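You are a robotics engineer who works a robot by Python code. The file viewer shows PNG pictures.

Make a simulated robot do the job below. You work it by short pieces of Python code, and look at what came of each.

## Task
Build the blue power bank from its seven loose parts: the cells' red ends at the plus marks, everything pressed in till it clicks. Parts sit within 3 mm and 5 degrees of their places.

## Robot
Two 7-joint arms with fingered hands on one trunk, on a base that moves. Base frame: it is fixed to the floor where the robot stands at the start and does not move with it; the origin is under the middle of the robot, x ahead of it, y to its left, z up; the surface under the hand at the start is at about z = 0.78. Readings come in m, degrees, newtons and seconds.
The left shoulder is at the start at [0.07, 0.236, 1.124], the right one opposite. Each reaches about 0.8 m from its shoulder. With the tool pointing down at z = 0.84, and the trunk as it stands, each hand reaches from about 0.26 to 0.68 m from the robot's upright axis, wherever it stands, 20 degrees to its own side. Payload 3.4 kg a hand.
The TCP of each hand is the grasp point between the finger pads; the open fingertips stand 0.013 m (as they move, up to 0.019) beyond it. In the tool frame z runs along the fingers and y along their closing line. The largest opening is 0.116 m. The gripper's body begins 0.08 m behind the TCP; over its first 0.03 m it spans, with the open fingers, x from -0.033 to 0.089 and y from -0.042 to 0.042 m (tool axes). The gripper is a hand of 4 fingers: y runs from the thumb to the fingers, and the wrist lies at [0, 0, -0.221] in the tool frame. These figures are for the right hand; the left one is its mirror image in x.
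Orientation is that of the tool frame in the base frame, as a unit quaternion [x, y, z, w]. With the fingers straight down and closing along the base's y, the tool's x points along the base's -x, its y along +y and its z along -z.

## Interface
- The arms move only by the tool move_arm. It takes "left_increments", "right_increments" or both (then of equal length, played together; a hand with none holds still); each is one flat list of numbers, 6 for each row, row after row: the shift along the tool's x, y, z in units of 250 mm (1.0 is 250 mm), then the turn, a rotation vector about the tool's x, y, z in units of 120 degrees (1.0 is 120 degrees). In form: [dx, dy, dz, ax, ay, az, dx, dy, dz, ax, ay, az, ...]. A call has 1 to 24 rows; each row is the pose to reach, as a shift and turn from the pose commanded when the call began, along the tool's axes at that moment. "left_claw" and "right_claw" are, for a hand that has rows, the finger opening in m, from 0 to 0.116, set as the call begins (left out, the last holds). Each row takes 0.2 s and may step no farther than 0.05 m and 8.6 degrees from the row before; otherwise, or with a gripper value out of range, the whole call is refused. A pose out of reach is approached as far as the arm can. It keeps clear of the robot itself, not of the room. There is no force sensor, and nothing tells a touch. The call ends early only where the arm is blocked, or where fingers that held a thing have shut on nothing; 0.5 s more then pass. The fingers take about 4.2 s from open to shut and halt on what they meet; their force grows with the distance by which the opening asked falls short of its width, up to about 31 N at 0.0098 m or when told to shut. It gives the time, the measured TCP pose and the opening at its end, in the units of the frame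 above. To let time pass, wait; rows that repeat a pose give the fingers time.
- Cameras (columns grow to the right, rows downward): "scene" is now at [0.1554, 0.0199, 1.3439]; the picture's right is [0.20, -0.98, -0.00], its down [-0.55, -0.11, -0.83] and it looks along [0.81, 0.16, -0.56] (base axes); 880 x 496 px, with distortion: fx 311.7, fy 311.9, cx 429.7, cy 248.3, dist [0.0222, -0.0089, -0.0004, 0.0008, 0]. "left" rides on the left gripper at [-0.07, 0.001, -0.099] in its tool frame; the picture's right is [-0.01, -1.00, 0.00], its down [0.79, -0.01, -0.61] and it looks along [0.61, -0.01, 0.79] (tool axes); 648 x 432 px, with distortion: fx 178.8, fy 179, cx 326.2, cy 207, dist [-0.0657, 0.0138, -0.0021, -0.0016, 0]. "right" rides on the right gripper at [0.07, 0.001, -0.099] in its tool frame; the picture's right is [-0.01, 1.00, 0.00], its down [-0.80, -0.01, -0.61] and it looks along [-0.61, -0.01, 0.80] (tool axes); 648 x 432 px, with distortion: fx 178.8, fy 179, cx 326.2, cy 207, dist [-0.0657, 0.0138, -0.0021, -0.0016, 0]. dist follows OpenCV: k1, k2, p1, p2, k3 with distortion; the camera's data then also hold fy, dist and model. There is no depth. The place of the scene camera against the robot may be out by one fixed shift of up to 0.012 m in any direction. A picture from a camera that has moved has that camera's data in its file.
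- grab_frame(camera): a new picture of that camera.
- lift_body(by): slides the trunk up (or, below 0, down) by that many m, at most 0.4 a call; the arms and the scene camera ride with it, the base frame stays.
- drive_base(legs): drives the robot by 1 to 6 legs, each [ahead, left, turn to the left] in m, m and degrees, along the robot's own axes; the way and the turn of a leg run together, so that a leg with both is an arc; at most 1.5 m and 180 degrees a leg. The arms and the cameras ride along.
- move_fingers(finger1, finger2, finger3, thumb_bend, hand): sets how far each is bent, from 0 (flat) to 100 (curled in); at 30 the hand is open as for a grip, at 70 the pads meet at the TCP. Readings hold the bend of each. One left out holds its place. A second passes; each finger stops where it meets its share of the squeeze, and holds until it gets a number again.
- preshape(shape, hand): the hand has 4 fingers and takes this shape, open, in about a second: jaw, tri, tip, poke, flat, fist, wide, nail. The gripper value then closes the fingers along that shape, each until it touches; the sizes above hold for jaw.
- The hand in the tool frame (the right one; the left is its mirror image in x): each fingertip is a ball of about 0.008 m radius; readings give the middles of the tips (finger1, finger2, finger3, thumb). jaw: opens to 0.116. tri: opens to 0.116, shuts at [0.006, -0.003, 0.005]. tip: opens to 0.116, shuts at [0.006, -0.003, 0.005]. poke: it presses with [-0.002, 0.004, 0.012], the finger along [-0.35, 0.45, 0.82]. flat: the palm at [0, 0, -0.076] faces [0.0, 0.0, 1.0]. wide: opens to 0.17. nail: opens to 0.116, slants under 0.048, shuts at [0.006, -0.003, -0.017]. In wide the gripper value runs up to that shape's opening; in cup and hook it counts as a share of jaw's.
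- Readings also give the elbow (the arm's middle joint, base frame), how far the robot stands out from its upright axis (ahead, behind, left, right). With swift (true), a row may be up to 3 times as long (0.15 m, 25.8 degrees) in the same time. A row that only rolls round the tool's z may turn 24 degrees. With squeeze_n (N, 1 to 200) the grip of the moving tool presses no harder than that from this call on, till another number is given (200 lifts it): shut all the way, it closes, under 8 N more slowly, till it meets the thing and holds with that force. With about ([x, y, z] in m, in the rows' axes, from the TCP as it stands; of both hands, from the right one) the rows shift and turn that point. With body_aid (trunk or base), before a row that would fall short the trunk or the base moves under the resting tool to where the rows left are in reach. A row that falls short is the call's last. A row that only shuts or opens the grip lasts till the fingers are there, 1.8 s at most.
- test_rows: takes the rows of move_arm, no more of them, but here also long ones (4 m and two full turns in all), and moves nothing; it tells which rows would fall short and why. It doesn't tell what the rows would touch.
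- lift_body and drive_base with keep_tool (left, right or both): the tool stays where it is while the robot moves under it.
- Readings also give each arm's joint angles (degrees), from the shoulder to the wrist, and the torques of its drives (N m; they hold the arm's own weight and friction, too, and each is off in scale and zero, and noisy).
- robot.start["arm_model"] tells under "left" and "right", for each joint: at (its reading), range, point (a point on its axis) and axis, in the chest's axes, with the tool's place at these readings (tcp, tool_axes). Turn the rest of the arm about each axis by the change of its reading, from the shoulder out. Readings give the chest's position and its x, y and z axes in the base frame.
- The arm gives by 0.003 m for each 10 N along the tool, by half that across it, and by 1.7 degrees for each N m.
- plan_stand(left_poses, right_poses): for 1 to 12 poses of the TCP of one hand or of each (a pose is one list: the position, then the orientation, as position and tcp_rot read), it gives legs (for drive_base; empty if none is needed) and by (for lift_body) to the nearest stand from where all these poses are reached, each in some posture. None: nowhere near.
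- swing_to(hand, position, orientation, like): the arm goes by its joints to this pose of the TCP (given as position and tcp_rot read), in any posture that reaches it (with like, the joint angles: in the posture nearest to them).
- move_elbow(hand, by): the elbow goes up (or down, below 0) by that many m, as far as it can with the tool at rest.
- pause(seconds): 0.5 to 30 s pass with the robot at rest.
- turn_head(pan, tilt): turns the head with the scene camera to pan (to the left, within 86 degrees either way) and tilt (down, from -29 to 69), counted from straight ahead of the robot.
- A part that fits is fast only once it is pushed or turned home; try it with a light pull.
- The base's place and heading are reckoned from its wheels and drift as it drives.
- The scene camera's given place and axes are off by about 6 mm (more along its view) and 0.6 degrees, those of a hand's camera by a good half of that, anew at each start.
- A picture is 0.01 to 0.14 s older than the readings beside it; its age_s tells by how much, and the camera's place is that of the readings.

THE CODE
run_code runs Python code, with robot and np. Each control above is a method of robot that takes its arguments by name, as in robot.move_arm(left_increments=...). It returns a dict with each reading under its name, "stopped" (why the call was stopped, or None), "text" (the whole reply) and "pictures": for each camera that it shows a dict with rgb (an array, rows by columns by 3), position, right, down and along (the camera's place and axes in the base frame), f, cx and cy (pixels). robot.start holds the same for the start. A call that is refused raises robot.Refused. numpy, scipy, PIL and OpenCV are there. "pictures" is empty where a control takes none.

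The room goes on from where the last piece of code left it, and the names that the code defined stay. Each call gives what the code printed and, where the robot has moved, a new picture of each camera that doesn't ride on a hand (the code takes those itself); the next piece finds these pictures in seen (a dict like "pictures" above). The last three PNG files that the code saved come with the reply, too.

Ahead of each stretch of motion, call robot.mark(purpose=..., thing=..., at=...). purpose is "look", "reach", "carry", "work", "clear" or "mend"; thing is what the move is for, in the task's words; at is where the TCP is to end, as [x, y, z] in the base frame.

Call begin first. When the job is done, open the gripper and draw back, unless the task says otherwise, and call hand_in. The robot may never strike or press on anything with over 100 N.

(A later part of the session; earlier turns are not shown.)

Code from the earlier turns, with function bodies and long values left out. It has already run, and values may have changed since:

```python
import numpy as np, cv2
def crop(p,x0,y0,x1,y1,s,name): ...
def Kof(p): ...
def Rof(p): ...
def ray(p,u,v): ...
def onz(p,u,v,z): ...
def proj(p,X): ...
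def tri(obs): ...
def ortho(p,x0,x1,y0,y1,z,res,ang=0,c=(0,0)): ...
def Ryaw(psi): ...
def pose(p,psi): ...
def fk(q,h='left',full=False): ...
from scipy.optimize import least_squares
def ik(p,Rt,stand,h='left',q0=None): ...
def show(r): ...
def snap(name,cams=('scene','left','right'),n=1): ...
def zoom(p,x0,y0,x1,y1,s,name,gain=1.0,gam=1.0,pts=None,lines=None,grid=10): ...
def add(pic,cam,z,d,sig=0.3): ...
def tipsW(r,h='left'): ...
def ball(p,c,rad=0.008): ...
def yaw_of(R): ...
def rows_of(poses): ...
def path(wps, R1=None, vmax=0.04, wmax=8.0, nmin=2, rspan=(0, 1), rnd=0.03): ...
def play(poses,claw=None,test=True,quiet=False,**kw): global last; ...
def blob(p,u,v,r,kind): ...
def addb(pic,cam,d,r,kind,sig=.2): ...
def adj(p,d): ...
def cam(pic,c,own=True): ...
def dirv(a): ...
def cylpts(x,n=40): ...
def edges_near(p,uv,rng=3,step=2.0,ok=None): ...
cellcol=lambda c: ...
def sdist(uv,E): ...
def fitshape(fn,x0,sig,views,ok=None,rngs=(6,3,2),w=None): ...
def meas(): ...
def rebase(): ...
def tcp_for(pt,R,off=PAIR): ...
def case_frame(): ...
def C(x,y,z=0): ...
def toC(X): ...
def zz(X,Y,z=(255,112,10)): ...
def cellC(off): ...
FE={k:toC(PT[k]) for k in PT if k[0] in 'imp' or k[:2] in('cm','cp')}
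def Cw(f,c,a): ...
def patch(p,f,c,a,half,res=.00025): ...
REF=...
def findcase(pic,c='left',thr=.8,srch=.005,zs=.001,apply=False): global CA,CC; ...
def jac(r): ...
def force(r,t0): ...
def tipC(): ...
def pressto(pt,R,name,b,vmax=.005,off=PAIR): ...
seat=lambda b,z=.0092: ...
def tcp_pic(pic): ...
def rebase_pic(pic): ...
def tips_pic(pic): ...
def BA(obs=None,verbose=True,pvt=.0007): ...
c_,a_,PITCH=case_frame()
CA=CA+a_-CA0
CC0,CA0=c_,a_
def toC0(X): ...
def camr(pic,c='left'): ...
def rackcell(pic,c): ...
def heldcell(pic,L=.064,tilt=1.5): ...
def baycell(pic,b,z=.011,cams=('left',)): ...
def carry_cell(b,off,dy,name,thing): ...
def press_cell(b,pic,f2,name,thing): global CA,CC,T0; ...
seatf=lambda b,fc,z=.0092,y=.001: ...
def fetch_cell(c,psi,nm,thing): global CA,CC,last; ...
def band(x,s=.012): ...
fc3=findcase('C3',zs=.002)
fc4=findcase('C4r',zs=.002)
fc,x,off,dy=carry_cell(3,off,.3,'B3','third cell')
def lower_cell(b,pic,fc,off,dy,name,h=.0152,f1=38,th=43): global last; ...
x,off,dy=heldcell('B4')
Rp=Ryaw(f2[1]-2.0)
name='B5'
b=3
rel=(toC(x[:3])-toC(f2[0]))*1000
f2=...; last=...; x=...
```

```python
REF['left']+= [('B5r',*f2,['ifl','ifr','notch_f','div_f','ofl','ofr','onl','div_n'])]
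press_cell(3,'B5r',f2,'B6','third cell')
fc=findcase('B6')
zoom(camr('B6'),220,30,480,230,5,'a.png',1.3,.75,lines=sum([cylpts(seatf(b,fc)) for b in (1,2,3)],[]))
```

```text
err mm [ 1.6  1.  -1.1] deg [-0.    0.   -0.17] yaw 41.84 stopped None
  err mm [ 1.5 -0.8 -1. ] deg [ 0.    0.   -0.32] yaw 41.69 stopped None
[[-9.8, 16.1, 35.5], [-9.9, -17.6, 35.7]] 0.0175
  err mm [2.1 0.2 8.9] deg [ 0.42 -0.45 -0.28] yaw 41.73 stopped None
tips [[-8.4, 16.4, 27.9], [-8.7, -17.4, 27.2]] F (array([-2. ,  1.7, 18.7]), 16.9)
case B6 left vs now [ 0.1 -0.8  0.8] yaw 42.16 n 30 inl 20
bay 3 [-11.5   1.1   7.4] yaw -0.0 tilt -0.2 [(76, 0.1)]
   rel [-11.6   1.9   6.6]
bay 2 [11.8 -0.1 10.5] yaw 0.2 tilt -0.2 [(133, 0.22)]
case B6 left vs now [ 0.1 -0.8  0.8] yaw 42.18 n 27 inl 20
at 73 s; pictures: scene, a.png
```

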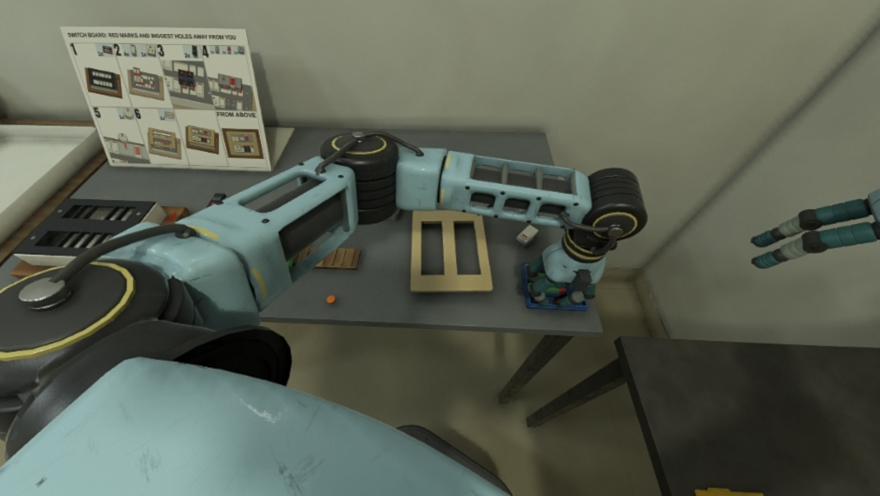

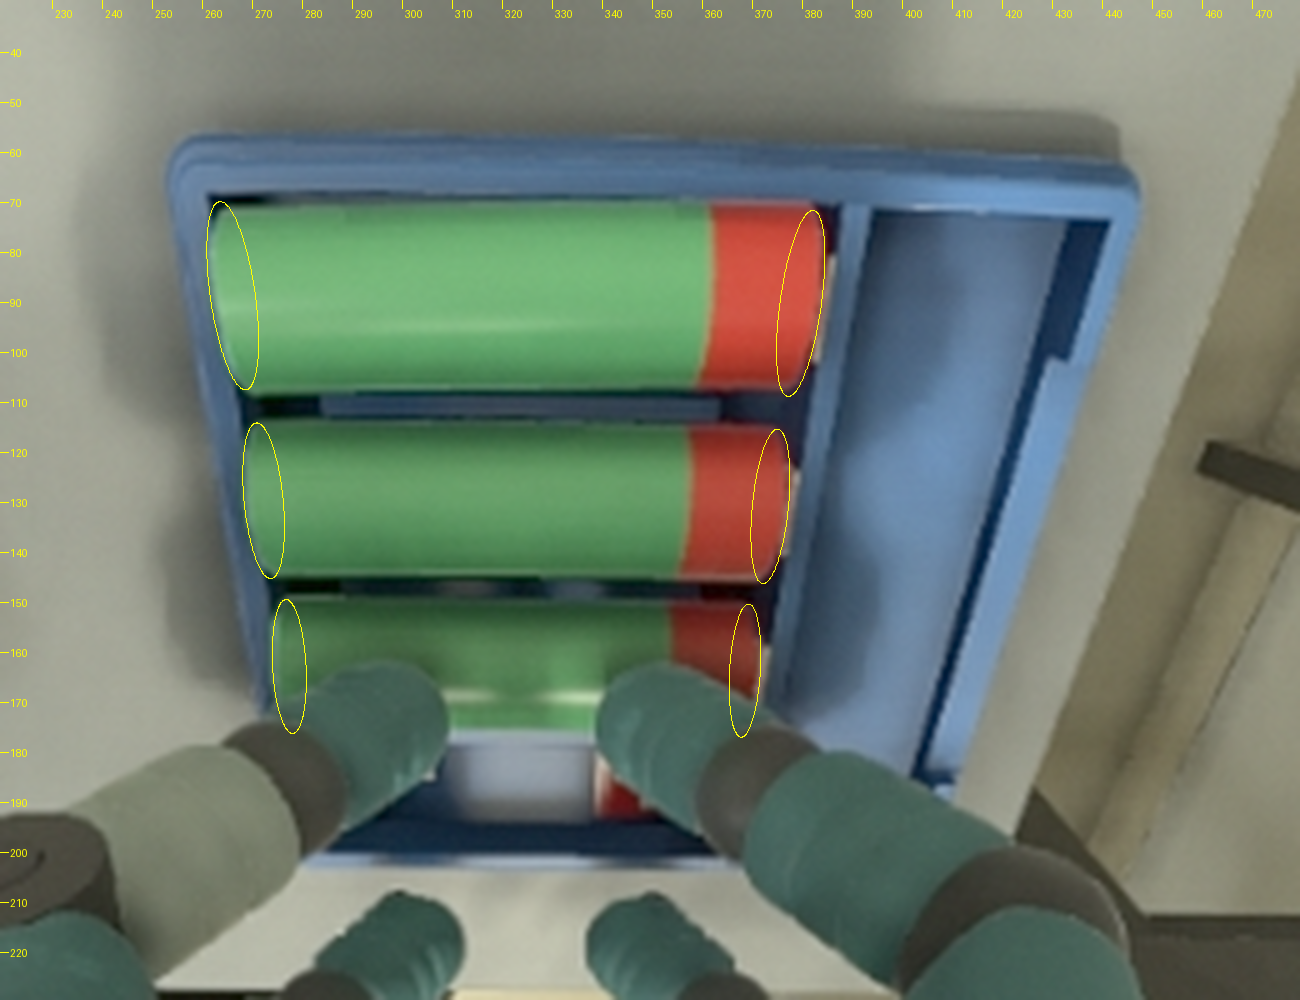

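```python
xa=rackcell('B1',[.388,.4113])
off,dy,fs=fetch_cell(np.array([.3882,.4115]),132.0,'E','fourth cell')
```

```text
rack [ 0.3874  0.4131  0.7964 41.4761 -0.      0.064   0.0093] [(93, 0.23)]
  err mm [ 1.4 -0.2 -0.9] deg [ 0.04 -0.11 -0.28] yaw 41.73 stopped None
test: 16 every row is in reach
left fingertips at the last pose, as now bent (base frame): [[0.374, 0.399, 0.83], [0.401, 0.372, 0.83], [0.425, 0.394, 0.83], [0.4, 0.422, 0.83]]
t 78.2 stopped None pos [0.3985, 0.3967, 0.8343] rot [0.915, -0.404, -0.003, 0.003] w 0.0876
  q [65.7, 109.3, -83.5, 124.3, -92.8, 72.2, 43.8] tq [2.79, 3.98, 5.84, 0.11, -0.05, 0.08, -0.03]
  tips [[-0.0193, 0.0522, 0.0048], [0.0191, 0.0518, 0.0058], [0.0189, -0.0522, 0.0053], [-0.0189, -0.0528, 0.0049]] bend [40.0, 40.0, 40.0, 40.0]
  err mm [-2.3 -0.8  0.3] deg [-0.17  0.45  0.35] yaw 132.35 stopped None
rack [ 0.3898  0.4121  0.7956 42.2747 -0.      0.064   0.0093] [(141, 0.19)]
case E0 right vs now [-0.6 -0.7 -0. ] yaw 41.83 n 6 inl 6
case E0 scene vs now [ 1.6 -0.6 -0. ] yaw 41.87 n 5 inl 5
  err mm [ 0.6 -1.3  1.4] deg [-0.35 -0.22  0.08] yaw 132.35 stopped None
held [(174, 0.19)] in tool [-0.0208  0.0007  0.0092] dyaw -0.16 tilt -0.2
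t 80.6 stopped None pos [0.4029, 0.3971, 0.8056] rot [0.915, -0.404, 0.003, 0.001] w 0.0609
  q [63.1, 106.5, -86.6, 122.3, -95.8, 66.7, 45.0] tq [3.09, 5.12, 5.56, 0.35, -0.02, -0.04, -0.1]
  tips [[-0.0186, 0.0345, 0.0047], [0.0191, 0.0518, 0.0058], [0.0189, -0.0522, 0.0053], [-0.0177, -0.0409, 0.0046]] bend [51.0, 40.0, 40.0, 47.0]
held [(161, 0.19)] in tool [-0.0206 -0.002   0.0081] dyaw -0.61 tilt -2.0
at 81 s; pictures: scene, b.png, a.png
```

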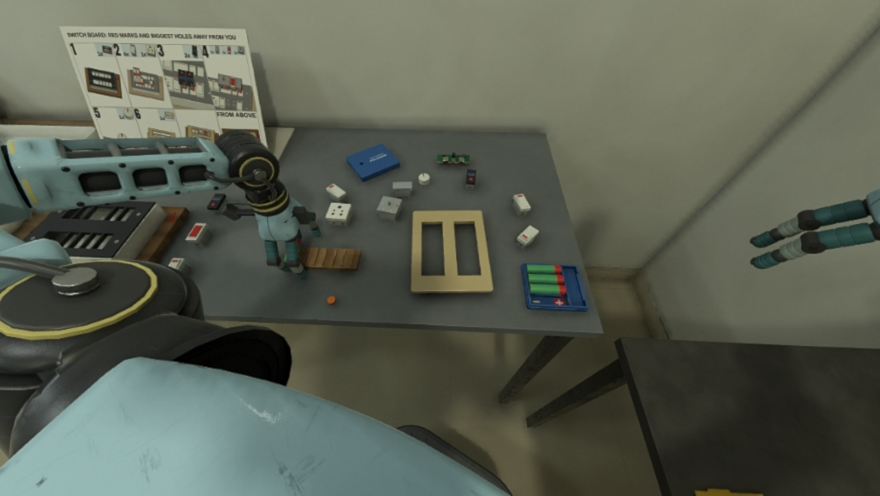

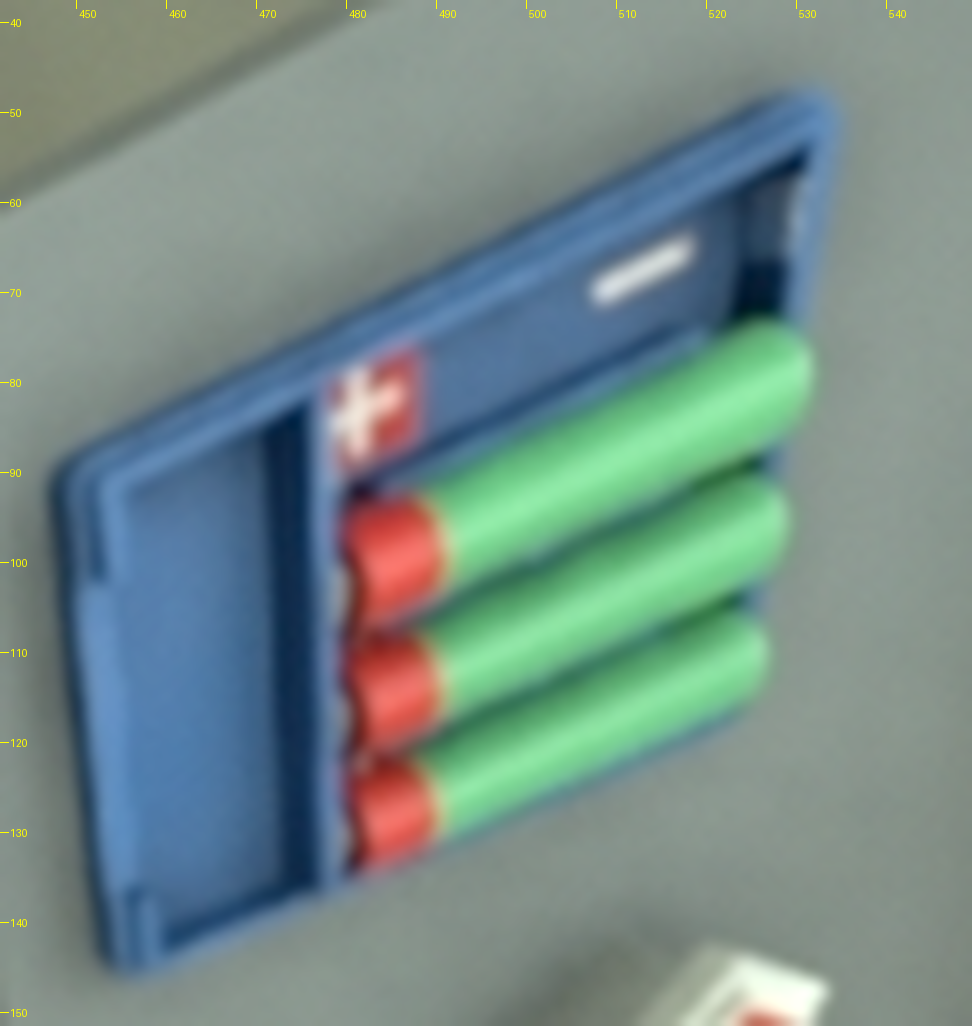

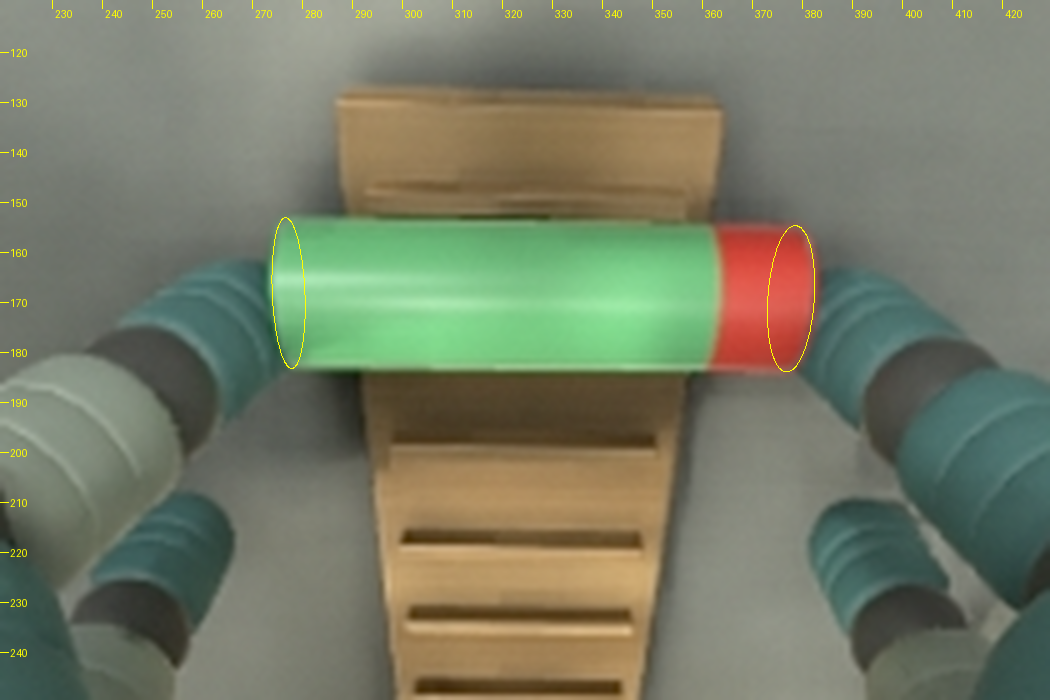

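```python
CC=C(.0006,-.0007)
fc,x,off,dy=carry_cell(4,off,0.,'E3','fourth cell')
zoom(camr('E3'),220,0,480,230,5,'a.png',1.2,.8,lines=cylpts(x)+[Cw([FE[k] for k in ['ifl','ifr','inr','inl','ifl']],*fc)]+sum([cylpts(seatf(b,fc)) for b in (1,2,3)],[]))
```

```text
test: 18 every row is in reach
left fingertips at the last pose, as now bent (base frame): [[0.64, 0.01, 0.813], [0.6, -0.002, 0.813], [0.67, -0.08, 0.813], [0.69, -0.047, 0.813]]
t 85.5 stopped None pos [0.6498, -0.0289, 0.8181] rot [-0.358, 0.934, 0.002, 0.002] w 0.0609
  q [73.3, 12.4, -85.6, 89.3, -106.7, 90.6, 13.7] tq [12.86, -0.68, 6.43, 1.73, -0.03, 0.03, -0.09]
  tips [[-0.0186, 0.0345, 0.0047], [0.0191, 0.0518, 0.0058], [0.0189, -0.0522, 0.0053], [-0.0179, -0.04, 0.0046]] bend [51.0, 40.0, 40.0, 46.0]
  err mm [-0.1 -1.7 -2.3] deg [ 0.3  -0.13 -0.07] yaw 41.94 stopped None
case: too few ['ifr']
case: too few []
case E3 left vs now [-0.6  0.8 -0.5] yaw 41.67 n 10 inl 5
held [(138, 0.37)] in tool [-0.0207 -0.0017  0.0077] dyaw -1.26 tilt -1.9
cell vs case [-35.    0.1  27.8] -1.12
at 86 s; pictures: scene, a.png
```

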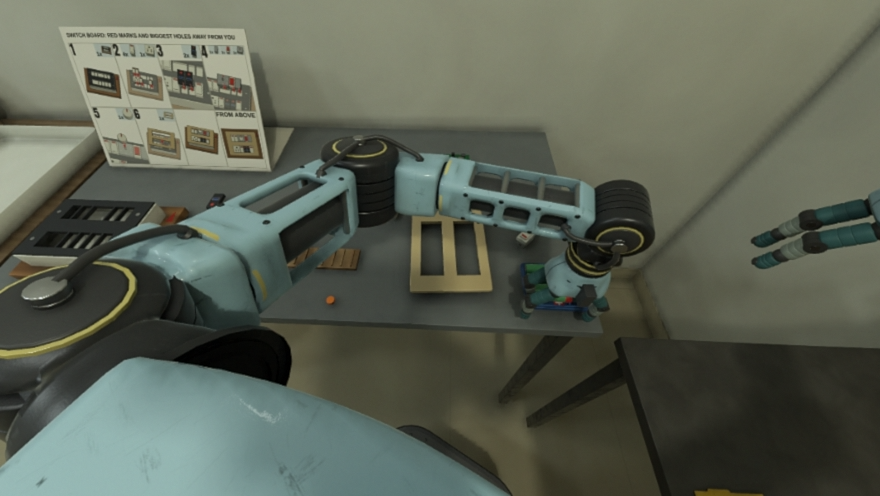

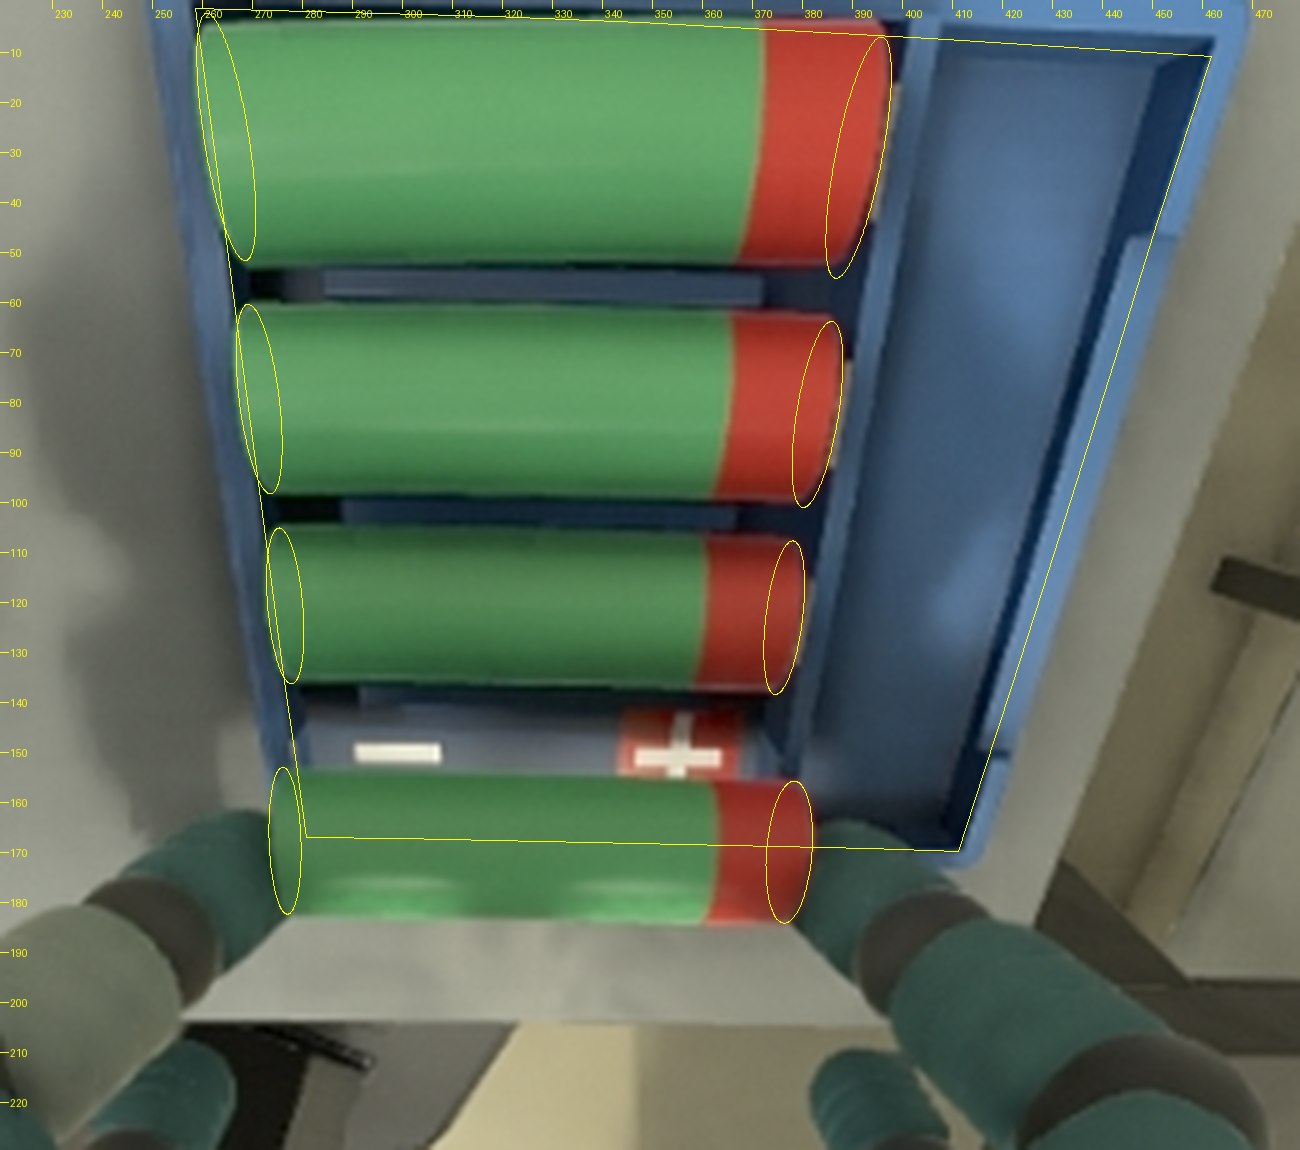

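```python
def casefit(pic,z,d,c='left',zs=.001):
    p=camr(pic,c); F=np.array([FE[k] for k in d]); U=np.array([zz(*d[k],z) for k in d])
    f=lambda x:np.r_[((proj(p,Cw(F,CC0+x[:3]/1000,CA0+x[3]))-U)/.4).ravel(),x[2]/1000/zs]
    s=least_squares(f,np.r_[(CC-CC0)*1000,CA-CA0]+1e-3,loss='soft_l1'); x=s.x; c1=CC0+x[:3]/1000
    print('casefit',np.round(toC(c1)*1000,1),round(CA0+x[3],2),np.round(s.fun*.4,1)); return c1,CA0+x[3]
fc=casefit('E3',(220,0,5),dict(m4=(398,753),p4=(678,758),ifr=(1216,38),ifl=(196,10),inr=(960,848)))
for b in (1,2,3):
    FE['band%d'%b]=np.array([(2.5-b)*PITCH-.008,-.019,.012]); FE['end%d'%b]=np.array([(2-b)*PITCH,.033,.009]); FE['red%d'%b]=np.array([(2-b)*PITCH,-.031,.009])
REF['left']+=[('E3',*fc,['notch_f','notch_n','band1','band2','end1','end2','red1','red2'])]
f2=lower_cell(4,'E3',fc,np.array([-.0205,-.0019,.0082]),-.9,'E4')
```

```text
casefit [-0.3  0.8 -0.1] 42.16 [ 0.6  0.2  0.5 -0.3 -0.3  0.9 -1.1 -0.5  0.7 -0.  -0. ]
  err mm [0.9 0.  1.4] deg [-0.08  0.21 -0.14] yaw 42.92 stopped None
[11.52, -0.15, 5.44, 1.46, -0.15, 0.05, -0.01]
case E4 left vs now [-0.2 -0.3 -0. ] yaw 42.04 n 12 inl 5
held [(91, 0.22)] in tool [-0.0207 -0.0018  0.0081] dyaw -0.34 tilt -0.4
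cell vs case [-33.1   1.3  16.4] 0.52
t 88.0 stopped None pos [0.6501, -0.0266, 0.8063] rot [-0.366, 0.931, 0.001, -0.004] w 0.0876
  q [72.2, 12.5, -86.2, 88.2, -107.2, 89.4, 13.8] tq [12.5, -1.54, 6.35, 1.58, -0.02, 0.02, -0.08]
  tips [[-0.0193, 0.0548, 0.0047], [0.0191, 0.0518, 0.0058], [0.0189, -0.0522, 0.0053], [-0.018, -0.0481, 0.0042]] bend [38.0, 40.0, 40.0, 43.0]
case E4r left vs now [ 0.4  0.1 -0. ] yaw 41.85 n 13 inl 5
bay 4 [-31.8   2.   17.7] yaw 2.7 tilt 0.6 [(107, 0.19)]
cell vs case [-32.2   1.9  17.8]
at 88 s; pictures: scene, a.png, b.png
```

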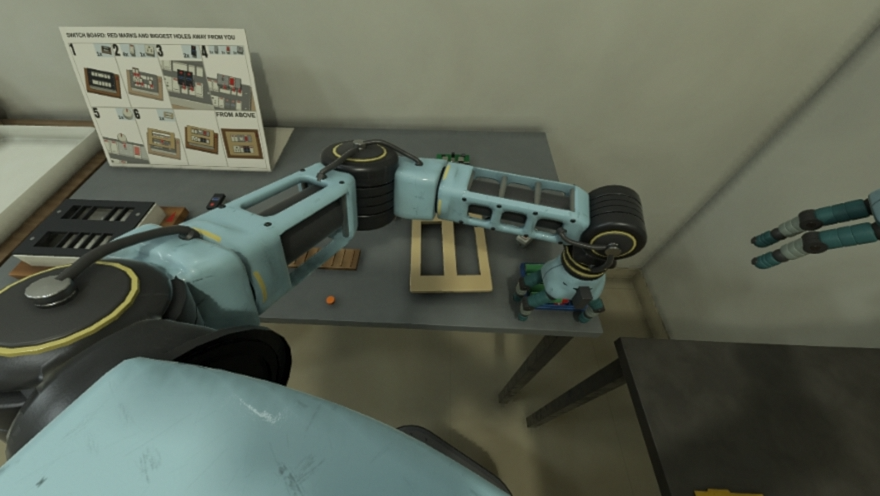

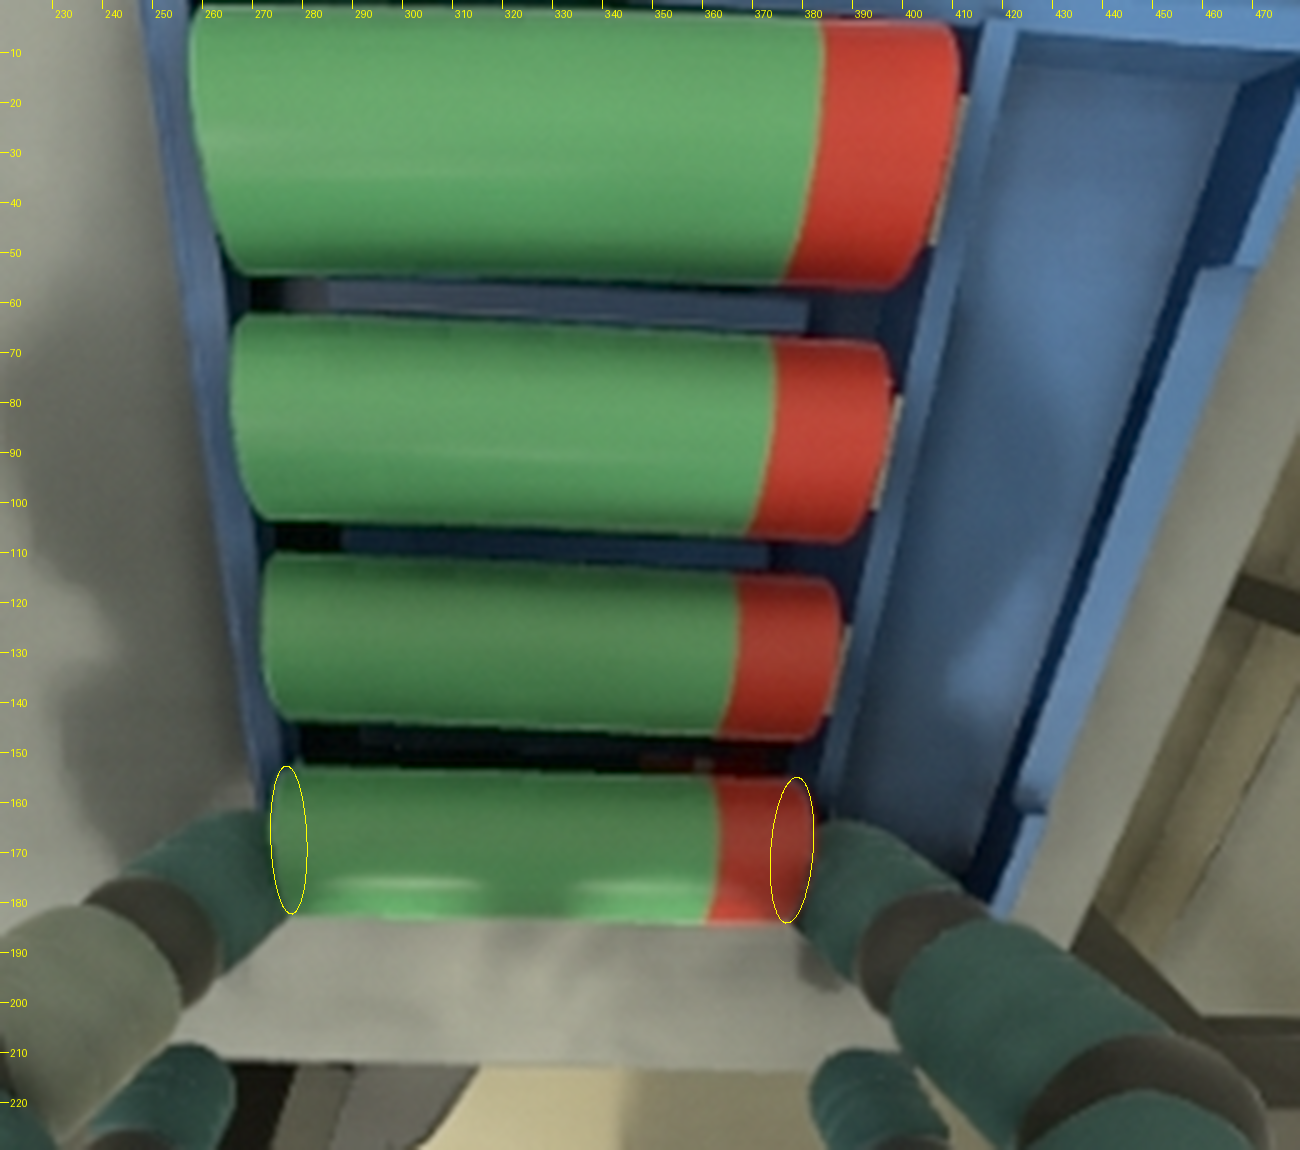

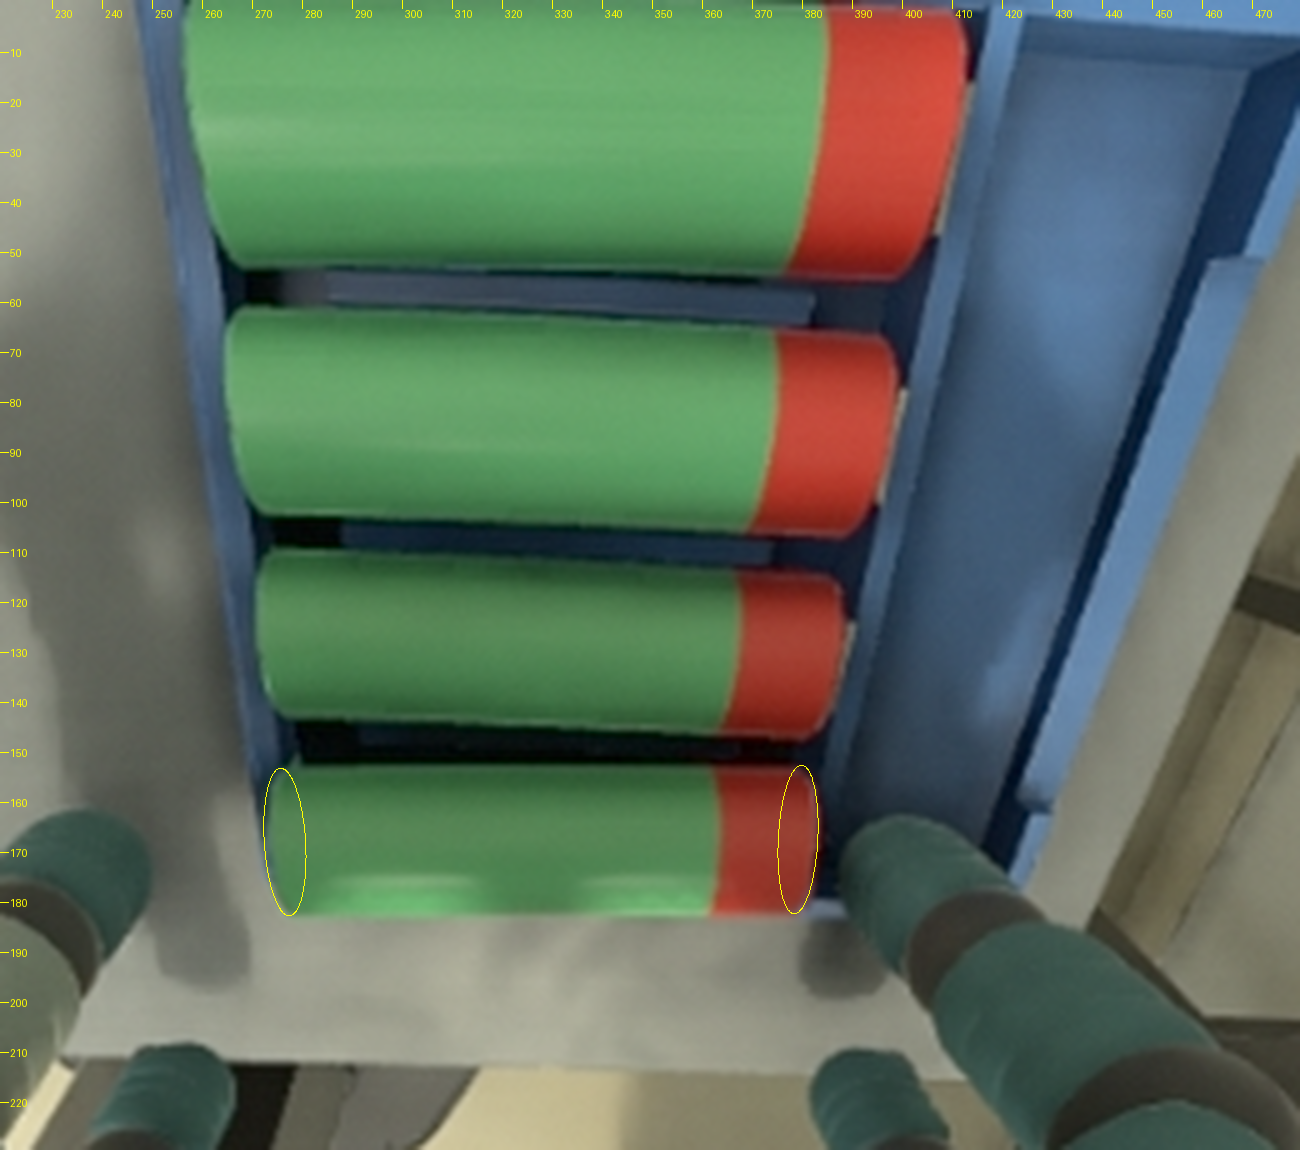

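```python
b=4;bx=(2.5-b)*PITCH+.0005; Rp=Ryaw(42.1); W=lambda x,y,z:Cw([x,y,z],*f2)[0]
robot.mark(purpose='work',thing='fourth cell',at=list(map(float,tcp_for(W(bx,.001,.026),Rp))))
rebase_pic('E4r'); play(path([tcp_for(W(bx,.001,.042),Rp)],Rp,vmax=.02),test=False,quiet=True)
play(path([tcp_for(W(bx,.001,.038),Rp)],Rp,nmin=10),claw=.018,test=False,quiet=True)
T0=np.array(last['left_joint torques']); print(tipC())
play(path([tcp_for(W(bx-.0003,.001,.017),Rp)],Rp,vmax=.004),test=False,quiet=True)
print('tips',tipC(),'F',force(last,T0))
snap('E5',cams=('left',),n=2); fc=findcase('E5',thr=.75)
zoom(camr('E5'),220,0,480,230,5,'a.png',1.3,.75,lines=sum([cylpts(seatf(b,fc)) for b in (1,2,3,4)],[]))
```

```text
err mm [ 0.3  0.7 -1.1] deg [-0.13 -0.3   0.35] yaw 42.45 stopped None
  err mm [ 0.6 -0.4  0.1] deg [-0.02 -0.26  0.35] yaw 42.45 stopped None
[[-32.3, 18.0, 37.1], [-31.4, -16.5, 39.1]]
  err mm [1.1 1.3 7.4] deg [ 0.41 -1.07  0.46] yaw 42.56 stopped None
tips [[-31.2, 18.6, 25.8], [-30.6, -14.6, 25.9]] F (array([-1.1,  2.6, 23.9]), 22.1)
case E5 left vs now [-0.   0.  -0.2] yaw 42.2 n 27 inl 20
at 94 s; pictures: scene, a.png
```

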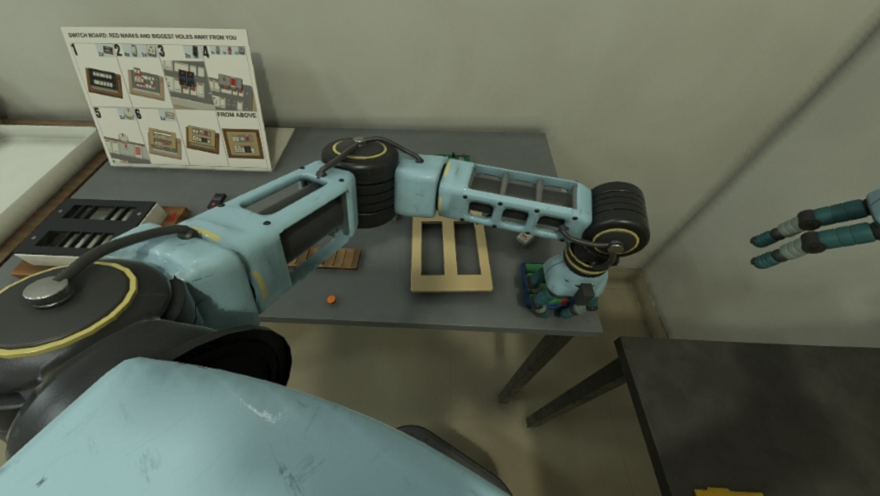

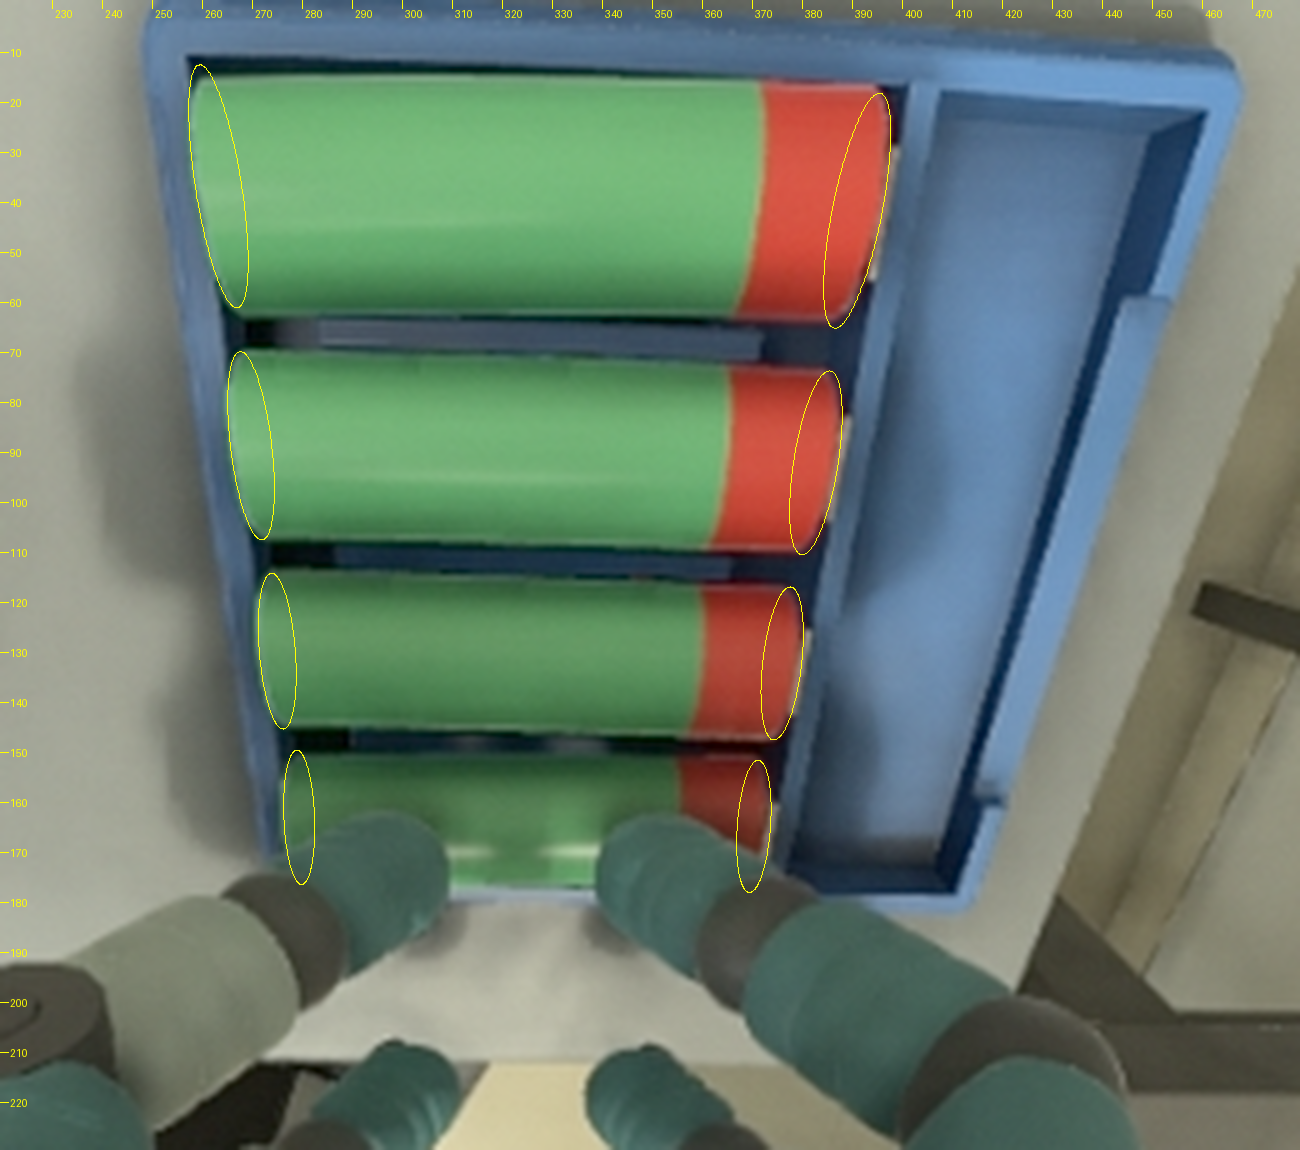

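```python
CC=np.r_[fc[0][:2],CC0[2]];CA=fc[1]
REF['left']+=[('E5',*fc,['notch_f','notch_n','band1','band2','band3','end1','end2','red1','red2','red3','ifr','inr','div_f'])]
zoom(camr('B0','scene'),425,140,485,195,18,'a.png',1.4,.8)
zoom(camr('D0'),472,236,534,288,20,'b.png',1.2,.8)
zoom(camr('D1'),498,272,578,326,18,'c.png',1.2,.8)
```

```text
at 94 s; pictures: a.png, b.png, c.png
```

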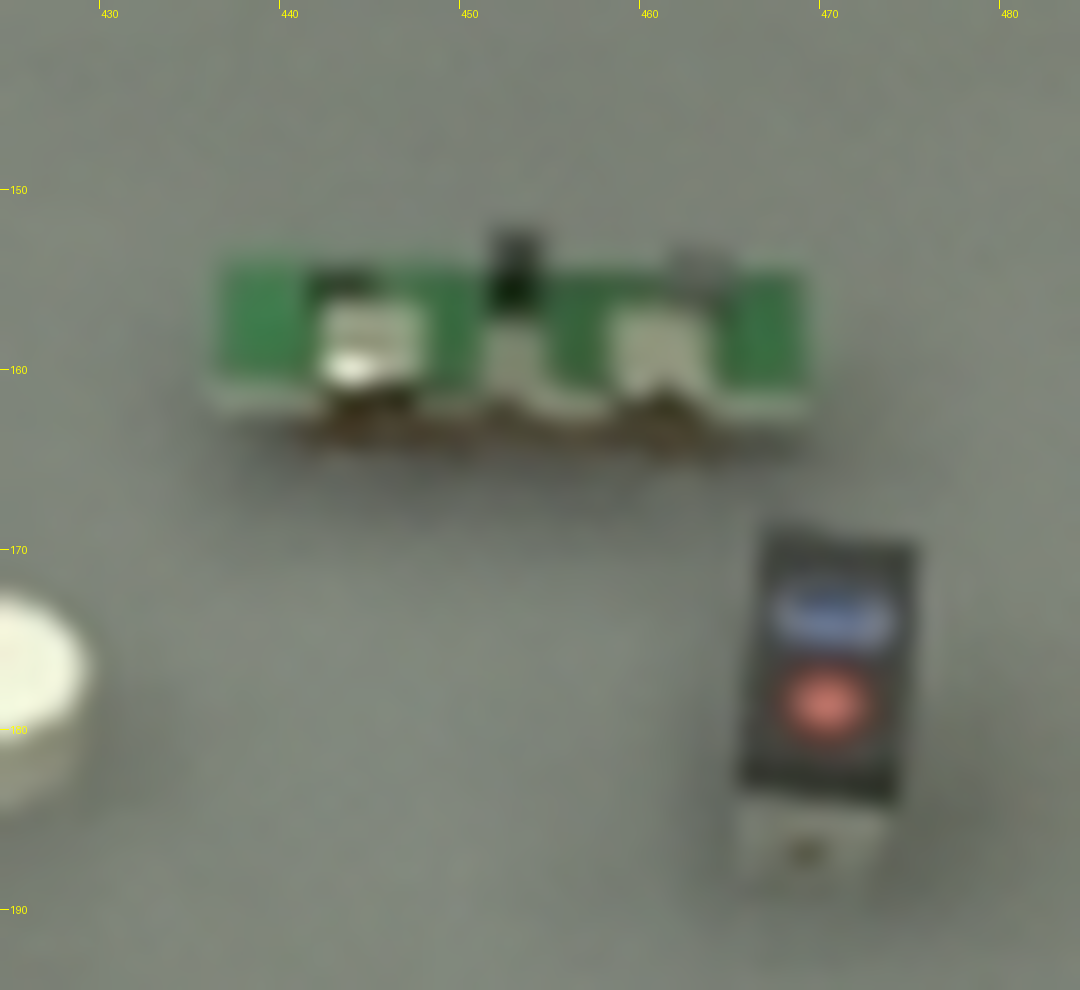

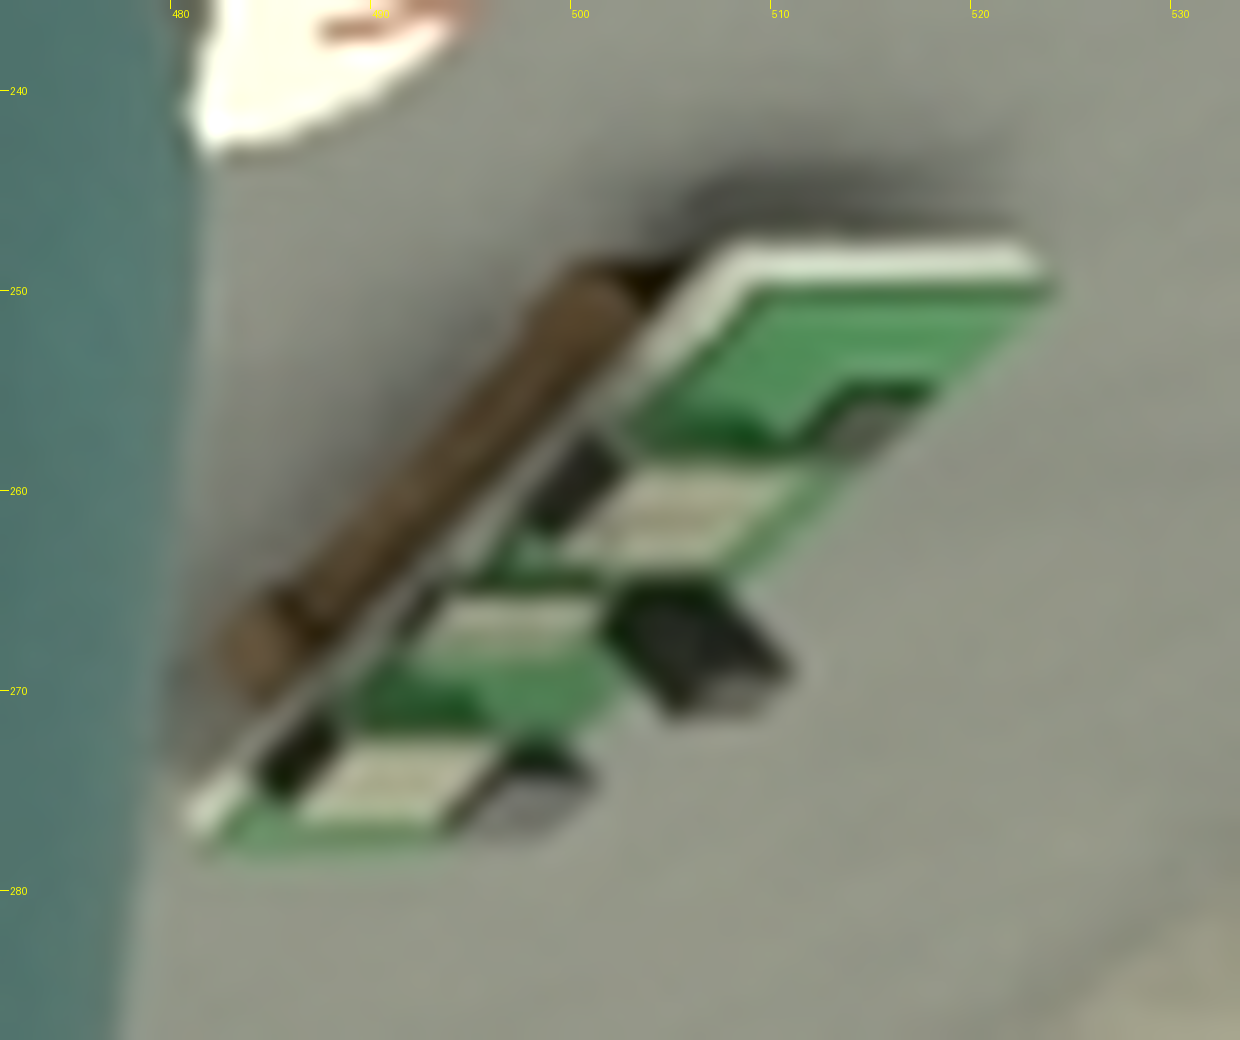

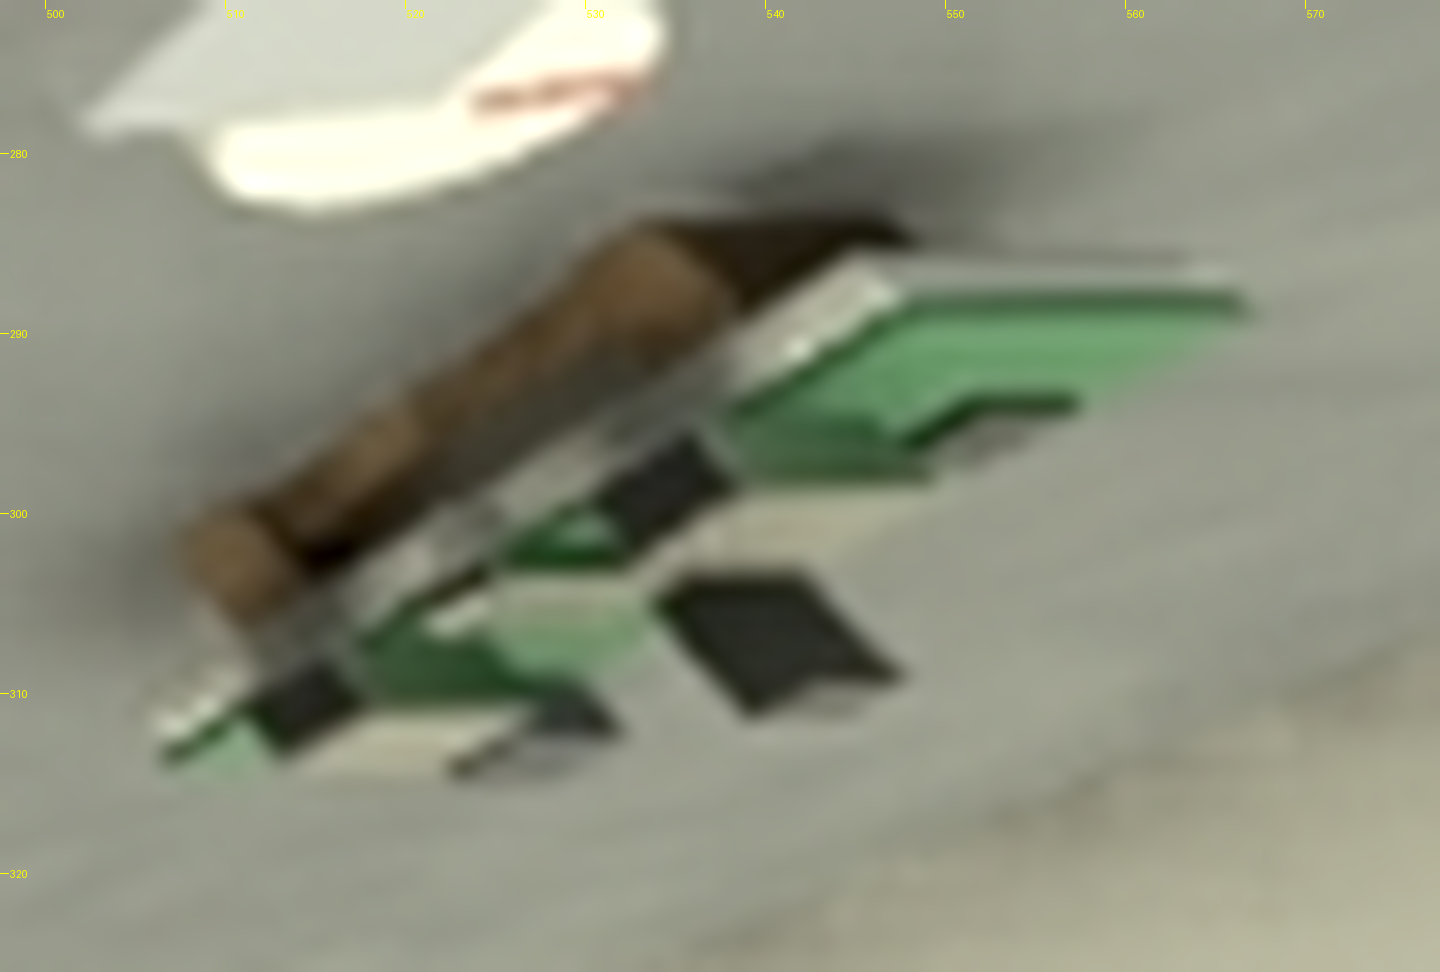

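```python
zs_=(425,140,18);z0=(472,236,20);z1=(498,272,18);zr=(535,180,16)
Sx=camr('B0','scene');L0=cam('D0','left');L1=cam('D1','left');Rr=cam('A0','right')
def T3(*a): return tri([(p,*zz(X,Y,z)) for p,z,X,Y in a])
B={}
B['nl']=T3((Sx,zs_,212,385),(L0,z0,752,285),(L1,z1,912,295),(Rr,zr,1000,450))
B['fl']=T3((Sx,zs_,218,256),(L0,z0,1060,282),(L1,z1,1258,295),(Rr,zr,918,588))
B['nr']=T3((Sx,zs_,810,395),(L0,z0,200,855),(L1,z1,155,770),(Rr,zr,250,668))
B['fr']=T3((Sx,zs_,803,268),(Rr,zr,208,778))
B['post']=T3((Sx,zs_,517,241),(L0,z0,733,694),(L1,z1,828,697),(Rr,zr,640,688))
B['usbL']=T3((Sx,zs_,372,343),(L0,z0,685,515),(L1,z1,780,528),(Rr,zr,838,545))
B['usbR']=T3((Sx,zs_,660,350),(L0,z0,395,782),(L1,z1,415,738),(Rr,zr,480,650))
B['usbC']=T3((Sx,zs_,515,358),(L0,z0,505,628),(Rr,zr,625,588))
B['coil']=T3((Sx,zs_,700,270),(L0,z0,530,805),(L1,z1,550,755))
c=np.mean([B[k][0] for k in ['nl','fl','nr','fr']],0); d=B['nl'][0]-B['nr'][0]; ab=np.degrees(np.arctan2(d[1],d[0]))-90; print(c,ab)
for k,(X,e) in B.items(): print(k,X,np.round(np.array([(X-c)@dirv(ab),(X-c)@dirv(ab+90),X[2]-c[2]])*1000,1),np.abs(e).max())
PCB0=(c,ab)
print('black module',T3((Sx,zs_,826,704),(Rr,zr,540,330)))
zoom(camr('B0','scene'),338,135,410,190,16,'a.png',1.5,.8)
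zoom(camr('D0'),528,70,648,215,7,'b.png',1.3,.8)
zoom(camr('B0'),0,30,130,200,6,'c.png',1.5,.7)
```

```text
[0.8471 0.3853 0.7947] 42.59826331995012
nl [0.8074 0.4077 0.7945] [-14.1  43.3  -0.3] 0.8
fl [0.8289 0.4267 0.7947] [14.6 42.8 -0.1] 0.6
nr [0.8659 0.3441 0.7949] [-14.1 -43.1   0.2] 0.2
fr [0.8862 0.3628 0.7949] [ 13.5 -43.    0.2] 0.2
post [0.8506 0.3883 0.8057] [ 4.5 -0.2 10.9] 0.7
usbL [0.8241 0.3924 0.8013] [-12.1  20.8   6.5] 0.6
usbR [0.8519 0.3622 0.8012] [-12.1 -20.2   6.5] 0.6
usbC [0.8383 0.3769 0.7985] [-12.1  -0.3   3.8] 0.1
coil [0.871  0.3702 0.8001] [  7.3 -27.3   5.3] 0.5
black module (array([0.8032, 0.2901, 0.8096]), [array([ 0., -0.]), array([-0., -0.])])
at 94 s; pictures: a.png, b.png, c.png
```

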